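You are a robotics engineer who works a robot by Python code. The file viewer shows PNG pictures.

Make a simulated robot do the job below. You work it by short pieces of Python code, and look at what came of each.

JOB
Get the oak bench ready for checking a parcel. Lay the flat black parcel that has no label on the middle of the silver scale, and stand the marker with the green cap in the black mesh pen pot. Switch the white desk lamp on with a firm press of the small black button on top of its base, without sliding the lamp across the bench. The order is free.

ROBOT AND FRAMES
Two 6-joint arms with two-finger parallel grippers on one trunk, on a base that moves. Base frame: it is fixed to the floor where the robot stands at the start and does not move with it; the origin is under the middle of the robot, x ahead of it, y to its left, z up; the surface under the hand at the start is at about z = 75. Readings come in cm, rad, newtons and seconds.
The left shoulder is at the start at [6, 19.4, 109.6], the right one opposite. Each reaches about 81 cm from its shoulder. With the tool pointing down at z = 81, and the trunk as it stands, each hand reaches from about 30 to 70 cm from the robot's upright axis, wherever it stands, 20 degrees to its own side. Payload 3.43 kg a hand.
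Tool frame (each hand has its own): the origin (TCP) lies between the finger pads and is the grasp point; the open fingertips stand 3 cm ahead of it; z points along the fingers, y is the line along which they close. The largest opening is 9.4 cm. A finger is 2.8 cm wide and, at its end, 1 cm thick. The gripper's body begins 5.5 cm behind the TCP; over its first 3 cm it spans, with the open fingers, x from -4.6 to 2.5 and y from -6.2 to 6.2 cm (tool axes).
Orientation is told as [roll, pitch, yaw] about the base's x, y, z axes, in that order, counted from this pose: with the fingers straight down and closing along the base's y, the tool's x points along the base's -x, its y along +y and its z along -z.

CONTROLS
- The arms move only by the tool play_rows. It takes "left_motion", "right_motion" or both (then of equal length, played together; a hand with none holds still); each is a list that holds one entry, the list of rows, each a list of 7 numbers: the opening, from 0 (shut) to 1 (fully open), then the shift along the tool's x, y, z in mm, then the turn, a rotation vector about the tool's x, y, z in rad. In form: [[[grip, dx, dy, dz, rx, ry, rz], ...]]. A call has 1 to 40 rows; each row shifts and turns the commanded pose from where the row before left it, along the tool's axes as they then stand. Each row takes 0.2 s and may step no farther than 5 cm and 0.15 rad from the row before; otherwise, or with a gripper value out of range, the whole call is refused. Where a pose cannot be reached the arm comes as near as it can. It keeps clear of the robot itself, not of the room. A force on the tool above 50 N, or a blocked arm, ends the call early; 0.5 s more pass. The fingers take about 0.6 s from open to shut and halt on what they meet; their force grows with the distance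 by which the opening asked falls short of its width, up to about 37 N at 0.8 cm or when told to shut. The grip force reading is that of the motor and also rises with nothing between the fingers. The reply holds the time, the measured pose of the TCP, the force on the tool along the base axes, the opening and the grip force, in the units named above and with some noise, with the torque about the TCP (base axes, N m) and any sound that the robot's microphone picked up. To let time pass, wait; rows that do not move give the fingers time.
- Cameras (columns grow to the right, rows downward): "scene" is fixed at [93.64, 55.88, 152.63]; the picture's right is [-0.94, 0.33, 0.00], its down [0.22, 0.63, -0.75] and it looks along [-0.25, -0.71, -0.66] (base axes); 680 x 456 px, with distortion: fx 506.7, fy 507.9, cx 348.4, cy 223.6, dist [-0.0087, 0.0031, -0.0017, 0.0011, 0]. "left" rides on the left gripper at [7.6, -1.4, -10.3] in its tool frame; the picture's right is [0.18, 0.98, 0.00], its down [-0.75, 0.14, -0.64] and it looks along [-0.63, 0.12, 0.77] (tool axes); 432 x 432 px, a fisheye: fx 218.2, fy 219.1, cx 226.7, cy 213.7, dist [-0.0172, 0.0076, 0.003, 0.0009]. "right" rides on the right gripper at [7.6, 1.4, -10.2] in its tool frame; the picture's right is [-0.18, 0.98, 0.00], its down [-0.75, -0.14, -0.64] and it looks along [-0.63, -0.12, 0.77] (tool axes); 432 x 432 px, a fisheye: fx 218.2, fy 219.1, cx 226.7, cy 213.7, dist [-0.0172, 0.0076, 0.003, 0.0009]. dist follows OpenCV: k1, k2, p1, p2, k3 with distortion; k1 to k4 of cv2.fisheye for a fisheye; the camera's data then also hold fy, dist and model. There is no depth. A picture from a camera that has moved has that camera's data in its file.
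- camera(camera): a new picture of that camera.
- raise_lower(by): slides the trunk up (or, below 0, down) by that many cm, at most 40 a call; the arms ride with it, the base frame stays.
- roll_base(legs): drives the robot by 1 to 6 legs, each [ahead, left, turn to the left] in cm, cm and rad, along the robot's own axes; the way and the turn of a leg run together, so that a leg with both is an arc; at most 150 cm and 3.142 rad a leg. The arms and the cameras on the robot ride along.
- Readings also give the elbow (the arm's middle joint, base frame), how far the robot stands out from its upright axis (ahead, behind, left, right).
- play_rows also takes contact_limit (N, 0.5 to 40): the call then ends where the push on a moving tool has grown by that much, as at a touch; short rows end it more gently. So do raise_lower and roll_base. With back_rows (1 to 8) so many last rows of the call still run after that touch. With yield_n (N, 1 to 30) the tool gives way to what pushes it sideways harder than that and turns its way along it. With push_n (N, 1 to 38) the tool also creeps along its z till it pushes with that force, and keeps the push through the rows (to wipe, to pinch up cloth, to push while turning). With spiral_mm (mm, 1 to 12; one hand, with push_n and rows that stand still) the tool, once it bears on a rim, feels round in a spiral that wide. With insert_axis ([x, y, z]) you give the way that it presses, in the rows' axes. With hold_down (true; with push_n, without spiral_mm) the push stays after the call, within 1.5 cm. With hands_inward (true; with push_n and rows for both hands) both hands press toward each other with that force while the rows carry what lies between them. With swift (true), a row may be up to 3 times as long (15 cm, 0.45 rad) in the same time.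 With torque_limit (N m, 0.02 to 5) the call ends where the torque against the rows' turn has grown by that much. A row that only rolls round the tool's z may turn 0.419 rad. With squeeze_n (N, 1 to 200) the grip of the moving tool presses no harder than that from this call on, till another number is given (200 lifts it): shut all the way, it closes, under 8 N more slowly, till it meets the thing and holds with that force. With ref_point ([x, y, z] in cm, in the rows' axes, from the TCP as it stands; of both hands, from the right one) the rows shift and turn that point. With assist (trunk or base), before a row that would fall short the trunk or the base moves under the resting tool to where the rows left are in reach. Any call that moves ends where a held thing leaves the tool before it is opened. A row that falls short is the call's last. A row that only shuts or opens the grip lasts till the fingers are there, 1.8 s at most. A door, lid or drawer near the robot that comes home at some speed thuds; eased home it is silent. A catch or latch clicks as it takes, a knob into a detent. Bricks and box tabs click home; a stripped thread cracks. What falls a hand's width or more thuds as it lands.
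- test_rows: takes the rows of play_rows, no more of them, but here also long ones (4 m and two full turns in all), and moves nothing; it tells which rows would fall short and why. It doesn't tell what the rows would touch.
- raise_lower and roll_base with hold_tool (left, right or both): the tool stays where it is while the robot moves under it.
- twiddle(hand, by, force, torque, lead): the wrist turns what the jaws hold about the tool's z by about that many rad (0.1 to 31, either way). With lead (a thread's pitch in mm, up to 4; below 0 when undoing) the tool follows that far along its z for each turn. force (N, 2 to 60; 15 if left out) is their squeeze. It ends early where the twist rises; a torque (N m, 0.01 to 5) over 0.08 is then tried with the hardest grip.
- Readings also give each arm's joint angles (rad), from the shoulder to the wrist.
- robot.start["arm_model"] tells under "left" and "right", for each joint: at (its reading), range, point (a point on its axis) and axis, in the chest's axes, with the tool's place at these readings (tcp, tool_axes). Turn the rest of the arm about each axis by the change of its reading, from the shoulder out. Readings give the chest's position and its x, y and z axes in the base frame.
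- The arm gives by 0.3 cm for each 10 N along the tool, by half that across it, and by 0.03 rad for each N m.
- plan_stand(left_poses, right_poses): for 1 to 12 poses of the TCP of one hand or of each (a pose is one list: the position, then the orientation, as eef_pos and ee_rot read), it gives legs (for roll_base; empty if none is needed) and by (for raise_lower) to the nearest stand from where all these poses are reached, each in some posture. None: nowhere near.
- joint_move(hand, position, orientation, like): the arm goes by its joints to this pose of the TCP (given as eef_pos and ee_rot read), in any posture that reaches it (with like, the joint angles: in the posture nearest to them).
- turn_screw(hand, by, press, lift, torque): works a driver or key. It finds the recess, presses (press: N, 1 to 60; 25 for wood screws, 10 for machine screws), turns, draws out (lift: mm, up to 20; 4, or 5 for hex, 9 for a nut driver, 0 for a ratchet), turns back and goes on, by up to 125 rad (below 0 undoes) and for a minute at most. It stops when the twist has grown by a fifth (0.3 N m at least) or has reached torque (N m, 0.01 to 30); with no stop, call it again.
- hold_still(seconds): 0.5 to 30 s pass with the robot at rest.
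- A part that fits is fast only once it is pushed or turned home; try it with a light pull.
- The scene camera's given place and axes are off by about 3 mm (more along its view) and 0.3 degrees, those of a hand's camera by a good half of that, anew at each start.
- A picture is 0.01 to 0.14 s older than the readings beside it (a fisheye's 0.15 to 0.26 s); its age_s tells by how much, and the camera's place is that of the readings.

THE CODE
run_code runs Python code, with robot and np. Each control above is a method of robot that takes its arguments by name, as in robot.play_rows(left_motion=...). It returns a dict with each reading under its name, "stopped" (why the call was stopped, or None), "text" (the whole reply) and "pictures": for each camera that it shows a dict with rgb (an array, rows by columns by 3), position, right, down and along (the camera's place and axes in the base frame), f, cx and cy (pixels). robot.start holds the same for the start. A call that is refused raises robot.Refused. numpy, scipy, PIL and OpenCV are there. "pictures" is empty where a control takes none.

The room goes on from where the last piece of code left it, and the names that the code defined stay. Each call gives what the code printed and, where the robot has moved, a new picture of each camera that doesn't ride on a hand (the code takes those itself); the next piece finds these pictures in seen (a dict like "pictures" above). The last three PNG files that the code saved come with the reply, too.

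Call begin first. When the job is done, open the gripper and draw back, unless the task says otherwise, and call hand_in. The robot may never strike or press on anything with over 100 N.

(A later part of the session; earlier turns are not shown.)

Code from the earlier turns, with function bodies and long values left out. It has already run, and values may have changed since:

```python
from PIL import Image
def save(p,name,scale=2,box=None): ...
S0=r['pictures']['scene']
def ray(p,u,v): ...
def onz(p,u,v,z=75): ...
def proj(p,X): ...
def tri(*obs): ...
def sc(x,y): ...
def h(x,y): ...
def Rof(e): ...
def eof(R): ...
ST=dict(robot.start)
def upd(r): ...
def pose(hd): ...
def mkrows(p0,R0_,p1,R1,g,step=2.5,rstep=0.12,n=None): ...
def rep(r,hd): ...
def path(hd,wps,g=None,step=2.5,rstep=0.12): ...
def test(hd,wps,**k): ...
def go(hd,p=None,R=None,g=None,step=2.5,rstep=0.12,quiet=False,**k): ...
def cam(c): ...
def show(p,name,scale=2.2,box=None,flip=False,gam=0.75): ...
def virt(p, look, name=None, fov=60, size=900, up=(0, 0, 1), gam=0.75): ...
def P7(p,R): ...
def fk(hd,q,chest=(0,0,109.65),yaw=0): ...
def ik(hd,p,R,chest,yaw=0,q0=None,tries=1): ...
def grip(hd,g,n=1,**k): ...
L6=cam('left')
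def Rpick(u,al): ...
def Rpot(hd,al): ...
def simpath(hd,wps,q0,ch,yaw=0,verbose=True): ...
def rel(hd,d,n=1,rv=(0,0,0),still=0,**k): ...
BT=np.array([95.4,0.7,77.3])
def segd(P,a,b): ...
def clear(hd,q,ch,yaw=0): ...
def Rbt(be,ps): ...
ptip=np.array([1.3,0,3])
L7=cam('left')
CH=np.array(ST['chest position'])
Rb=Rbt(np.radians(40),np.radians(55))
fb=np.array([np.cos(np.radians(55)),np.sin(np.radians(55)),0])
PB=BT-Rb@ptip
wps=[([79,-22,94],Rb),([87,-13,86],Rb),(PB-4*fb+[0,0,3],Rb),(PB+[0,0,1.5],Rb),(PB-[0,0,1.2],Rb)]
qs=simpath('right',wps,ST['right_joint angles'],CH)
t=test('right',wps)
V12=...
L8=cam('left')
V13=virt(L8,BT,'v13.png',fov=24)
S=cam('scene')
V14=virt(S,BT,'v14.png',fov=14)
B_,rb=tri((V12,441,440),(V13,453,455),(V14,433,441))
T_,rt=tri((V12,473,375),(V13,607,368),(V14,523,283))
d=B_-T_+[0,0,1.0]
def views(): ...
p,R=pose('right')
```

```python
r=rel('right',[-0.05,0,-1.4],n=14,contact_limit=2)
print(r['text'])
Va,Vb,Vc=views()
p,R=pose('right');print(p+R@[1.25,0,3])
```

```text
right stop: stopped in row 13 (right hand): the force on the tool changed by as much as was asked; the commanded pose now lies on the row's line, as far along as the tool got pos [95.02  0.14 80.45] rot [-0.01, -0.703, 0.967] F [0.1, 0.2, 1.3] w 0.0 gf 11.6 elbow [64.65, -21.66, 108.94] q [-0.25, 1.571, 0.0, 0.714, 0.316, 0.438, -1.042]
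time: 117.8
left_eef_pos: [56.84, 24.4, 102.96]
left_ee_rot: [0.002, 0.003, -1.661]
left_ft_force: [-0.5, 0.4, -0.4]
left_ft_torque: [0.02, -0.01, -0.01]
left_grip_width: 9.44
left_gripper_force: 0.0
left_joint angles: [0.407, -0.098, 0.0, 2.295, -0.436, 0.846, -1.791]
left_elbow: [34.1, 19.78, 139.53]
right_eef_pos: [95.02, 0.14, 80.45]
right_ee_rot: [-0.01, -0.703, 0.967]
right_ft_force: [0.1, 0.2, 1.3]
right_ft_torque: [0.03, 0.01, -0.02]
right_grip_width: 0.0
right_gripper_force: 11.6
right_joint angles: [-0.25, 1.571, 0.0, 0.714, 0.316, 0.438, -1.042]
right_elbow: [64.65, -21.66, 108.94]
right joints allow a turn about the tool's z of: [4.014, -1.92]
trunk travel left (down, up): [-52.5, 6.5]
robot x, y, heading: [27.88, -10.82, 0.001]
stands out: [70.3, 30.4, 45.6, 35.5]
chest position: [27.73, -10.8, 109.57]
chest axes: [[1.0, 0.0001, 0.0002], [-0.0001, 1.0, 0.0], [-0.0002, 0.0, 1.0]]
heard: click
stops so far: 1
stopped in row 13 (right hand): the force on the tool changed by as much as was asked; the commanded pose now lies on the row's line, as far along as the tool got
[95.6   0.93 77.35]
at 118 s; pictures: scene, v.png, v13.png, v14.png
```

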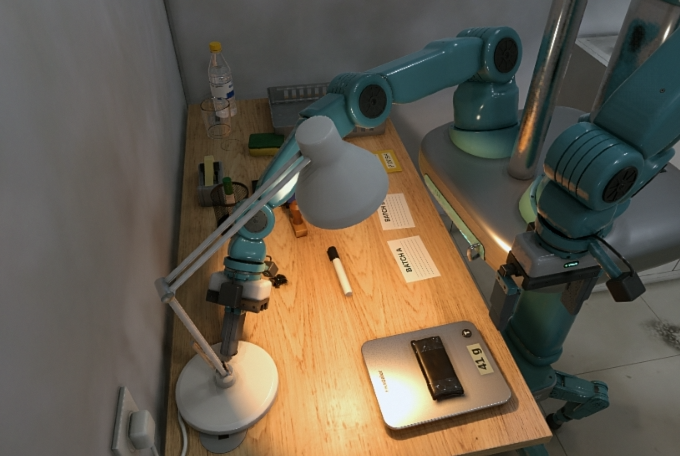

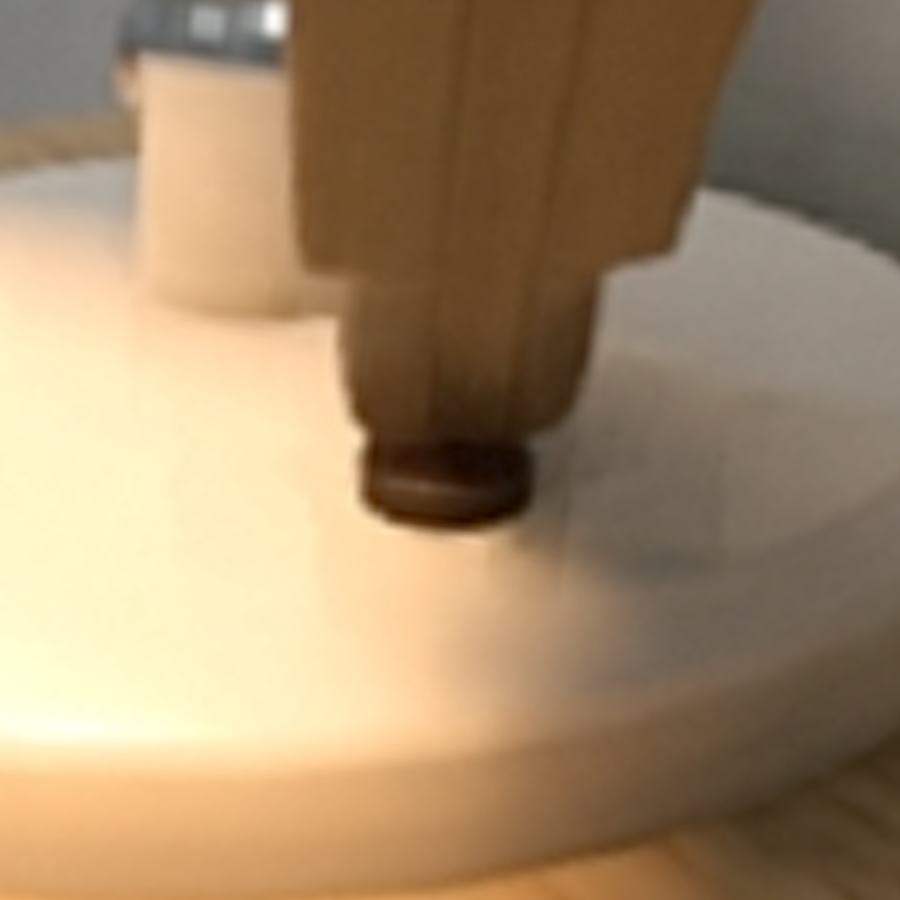

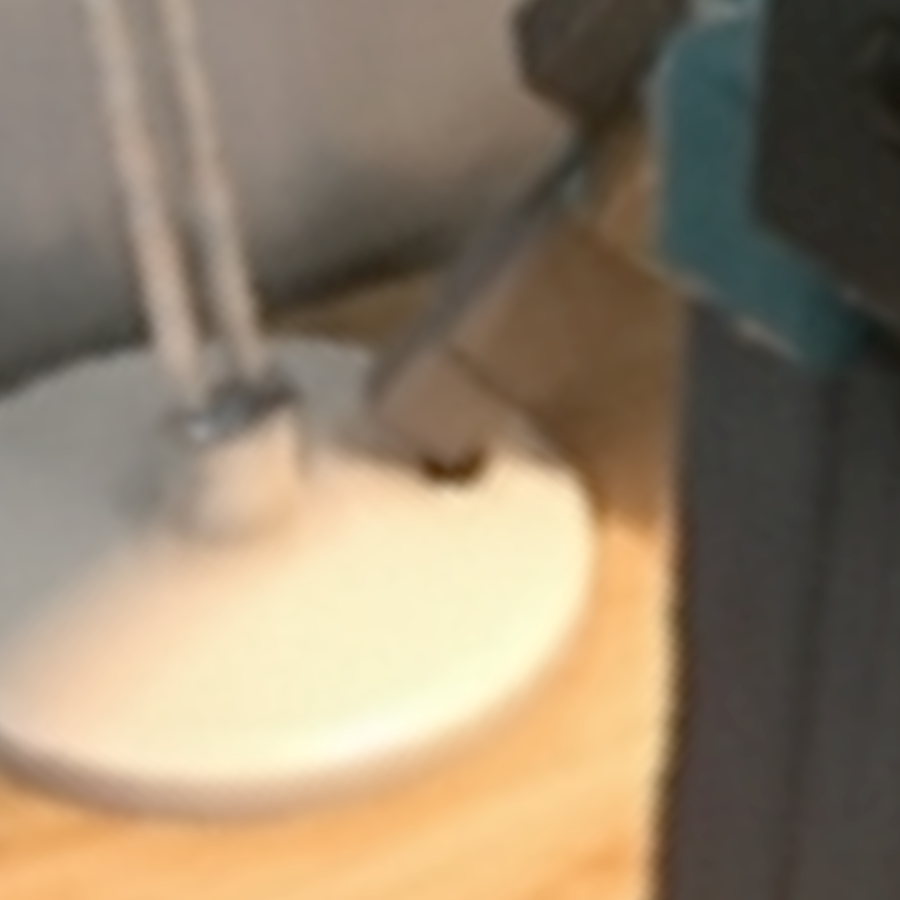

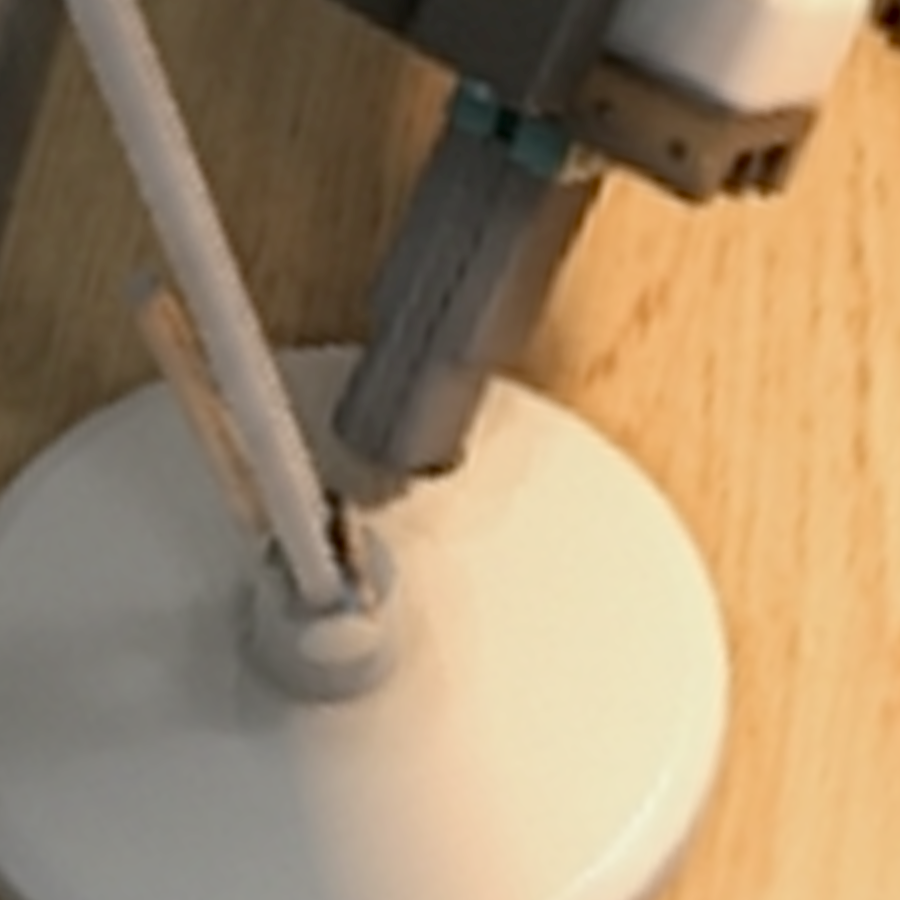

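```python
r=rel('right',[0,0,1.5],n=3,still=2)
print([l for l in r['text'].split('\n') if 'heard' in l])
go('right',PB-4*fb+[0,0,3],Rb,step=1)
show(cam('right'),'r.png',gam=1)
go('right',[87,-13,86.5],Rb,step=1.5)
go('right',[77,-22,95],Rb,step=2)
```

```text
right stop: None pos [94.95  0.09 82.05] rot [-0.011, -0.698, 0.967] F [-0.2, -0.4, -0.4] w 0.0 gf 11.9 elbow [64.51, -22.17, 110.55] q [-0.262, 1.522, 0.0, 0.771, 0.309, 0.428, -1.028]
[]
right stop: None pos [92.66 -3.32 83.36] rot [0.0, -0.7, 0.959] F [-0.6, -0.1, -0.2] w 0.0 gf 12.0 elbow [64.56, -24.95, 115.6] q [-0.22, 1.339, 0.0, 1.105, 0.506, 0.305, -1.265]
right stop: None pos [ 87.   -13.06  86.56] rot [0.0, -0.7, 0.959] F [-0.5, 0.8, 0.2] w 0.0 gf 12.0 elbow [62.6, -33.18, 123.26] q [-0.073, 1.021, 0.0, 1.609, 1.098, 0.232, -2.0]
right stop: None pos [ 77.12 -22.06  95.04] rot [0.0, -0.698, 0.961] F [0.4, 0.6, -0.1] w 0.0 gf 11.9 elbow [53.38, -39.98, 132.83] q [0.058, 0.553, 0.0, 2.108, 1.192, 0.276, -2.218]
at 125 s; pictures: scene, r.png
```

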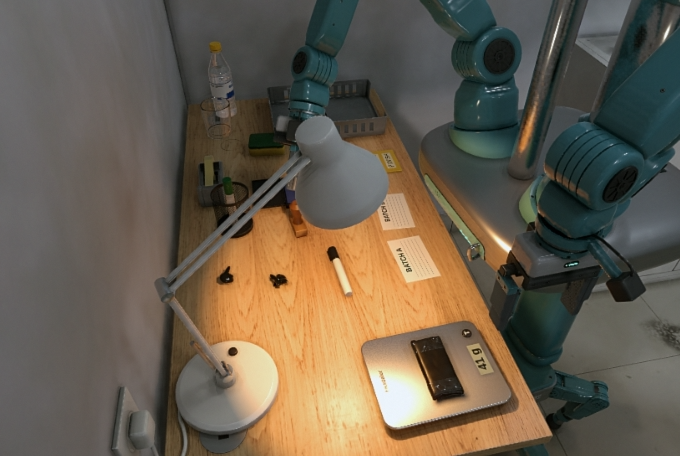

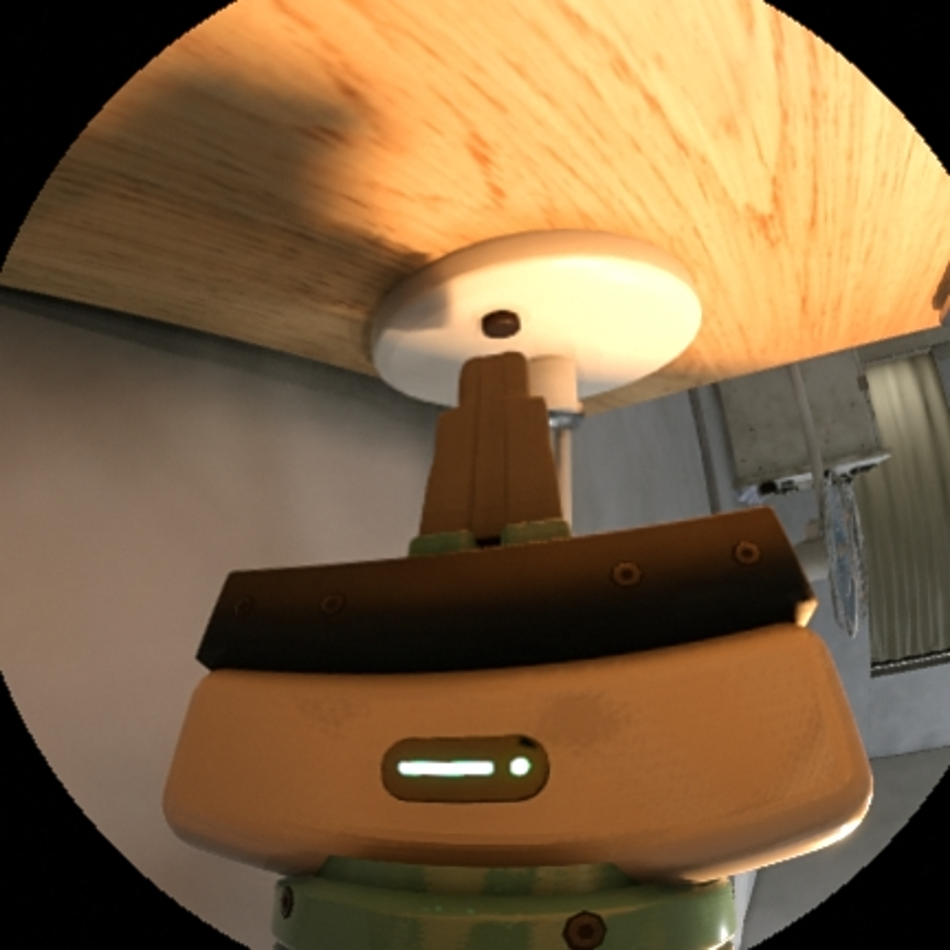

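```python
go('right',[72,-32,103],Rbt(np.radians(35),np.radians(70)),step=2)
grip('right',1,n=3,squeeze_n=200)
r=upd(robot.roll_base(legs=[[-22,0,0]])); print(r['stopped'],r['robot x, y, heading']); rep(r,'left'); rep(r,'right')
r=robot.hold_still(seconds=3); print([l for l in r['text'].split('\n') if 'heard' in l])
Sf=cam('scene')
a=np.asarray(S0['rgb']).astype(np.uint8);b=np.asarray(Sf['rgb']).astype(np.uint8)
im=np.hstack([(255*(a[20:,150:560]/255.)**0.75).astype(np.uint8),b[20:,150:560]])
Image.fromarray(im).resize((im.shape[1]*2,im.shape[0]*2),Image.LANCZOS).save('cmp.png')
Rf=cam('right'); virt(Rf,[89,-34,82],'pot.png',fov=45,gam=0.9)
Vf=virt(Sf,[64,15,77],'scale.png',fov=22,gam=1)
```

```text
right stop: None pos [ 72.1 -31.9 102.9] rot [-0.001, -0.609, 1.222] F [-0.5, -0.7, 0.2] w 0.0 gf 12.0 elbow [44.95, -43.21, 136.81] q [0.243, 0.269, 0.0, 2.018, 0.398, 0.75, -1.778]
right stop: None pos [ 72.09 -31.87 102.87] rot [-0.003, -0.609, 1.226] F [-1.4, 0.1, 0.5] w 9.39 gf 0.1 elbow [45.45, -42.93, 136.96] q [0.243, 0.272, 0.0, 2.016, 0.398, 0.752, -1.782]
None [5.78, -10.63, 0.004]
left stop: None pos [ 34.72  24.51 103.01] rot [0.004, 0.003, -1.661] F [-0.1, 0.3, 0.0] w 9.44 gf 0.0 elbow [11.93, 19.64, 139.67] q [0.407, -0.098, 0.0, 2.295, -0.436, 0.846, -1.791]
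right stop: None pos [ 49.97 -31.8  103.02] rot [0.001, -0.606, 1.225] F [-0.2, 0.4, 0.6] w 9.39 gf 0.1 elbow [23.25, -42.98, 136.59] q [0.241, 0.272, 0.0, 2.012, 0.393, 0.756, -1.773]
[]
at 135 s; pictures: scene, cmp.png, pot.png, scale.png
```

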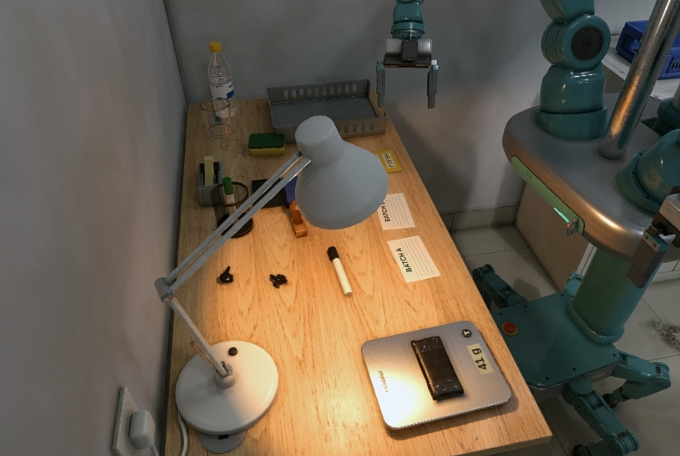

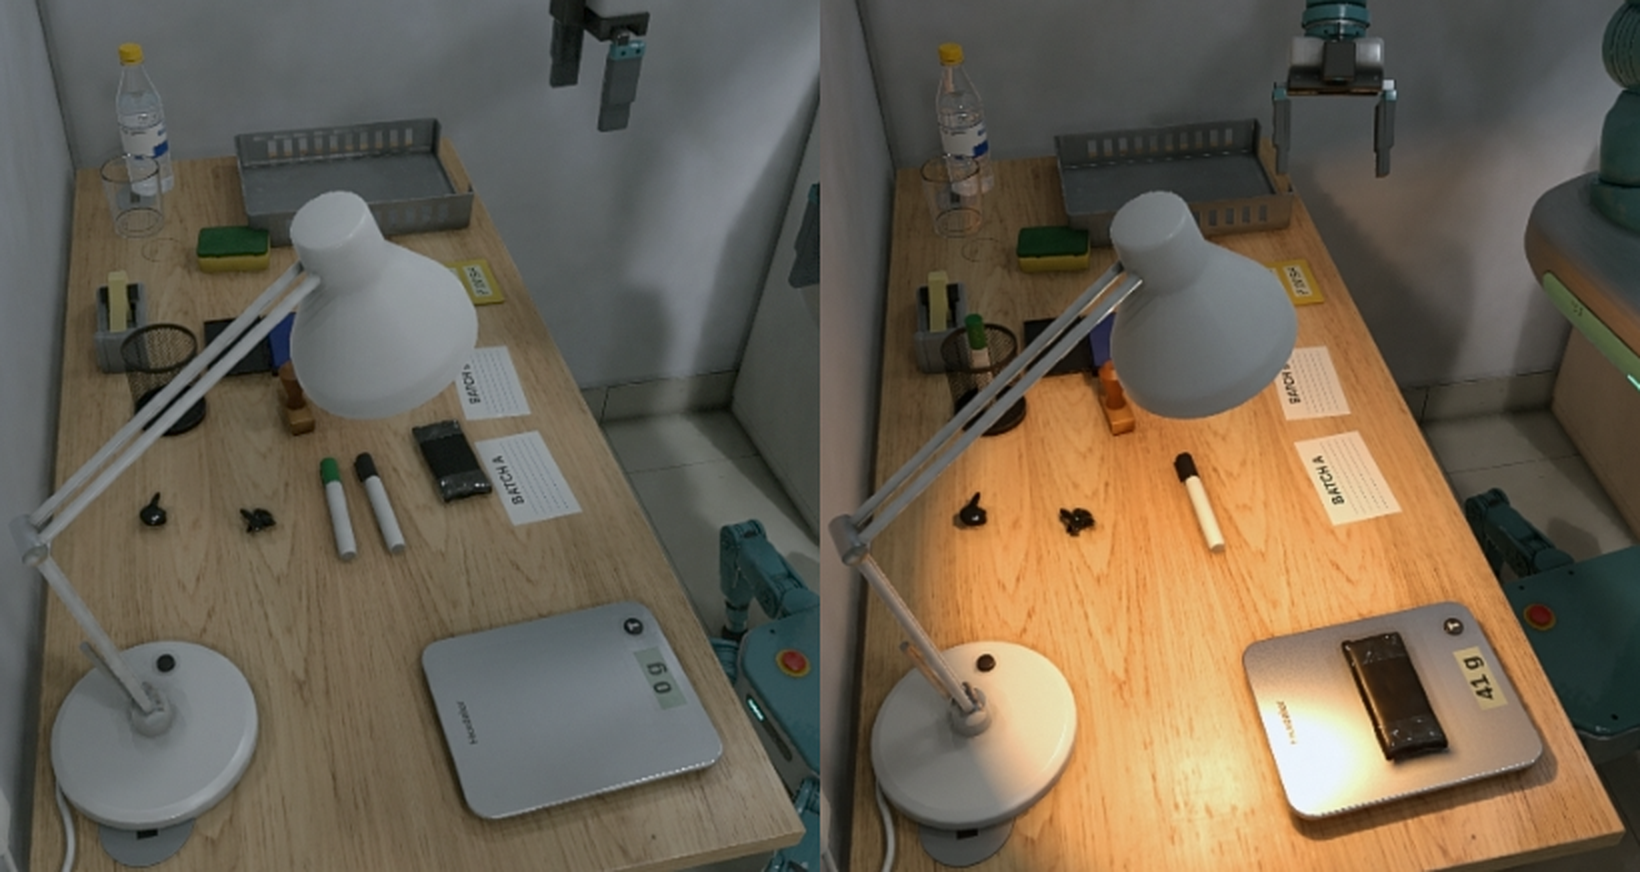

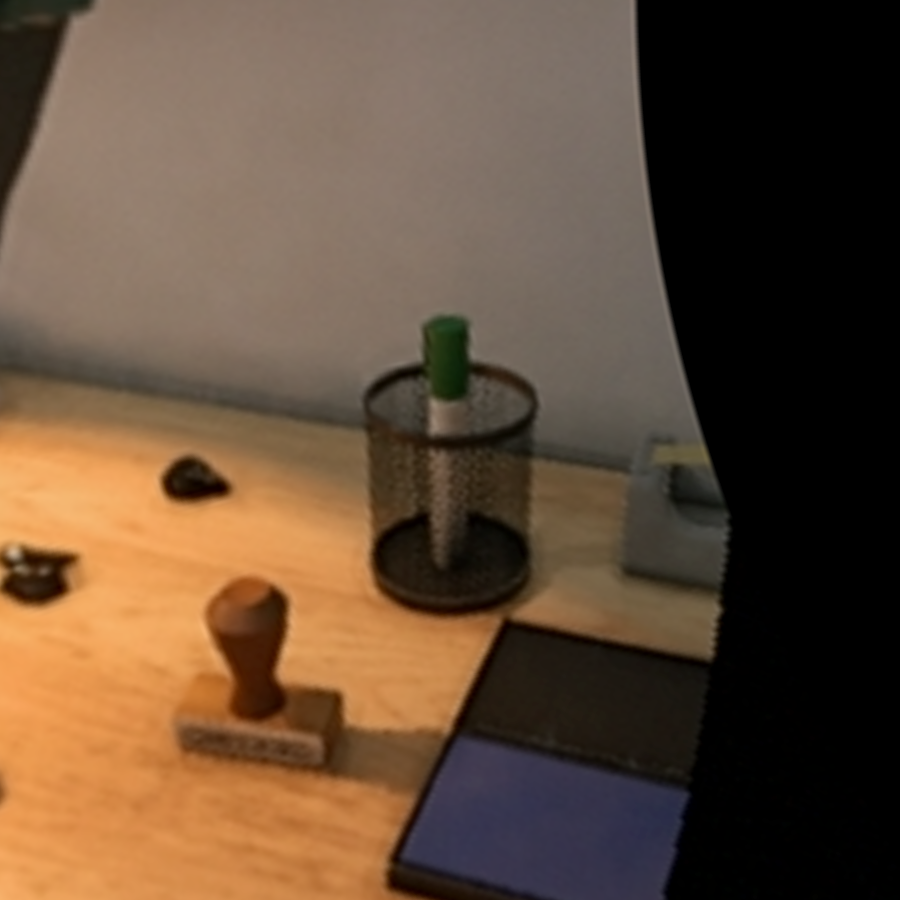

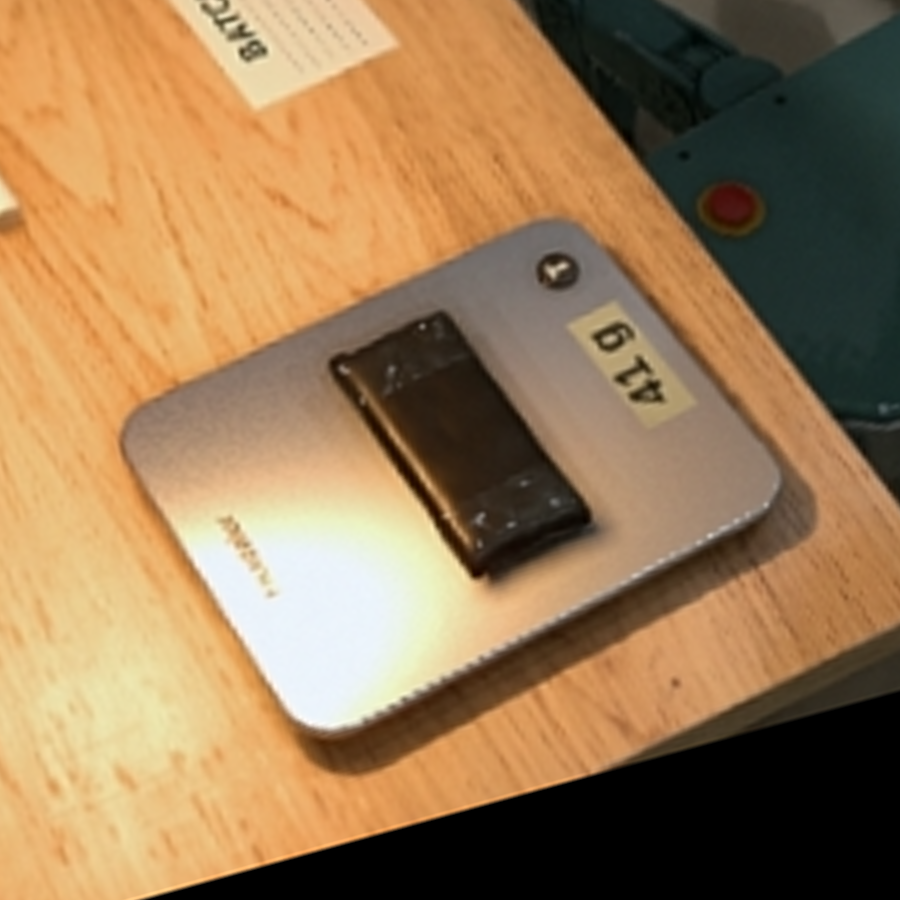

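Request:
hand_in()

```text
Handed in.
```

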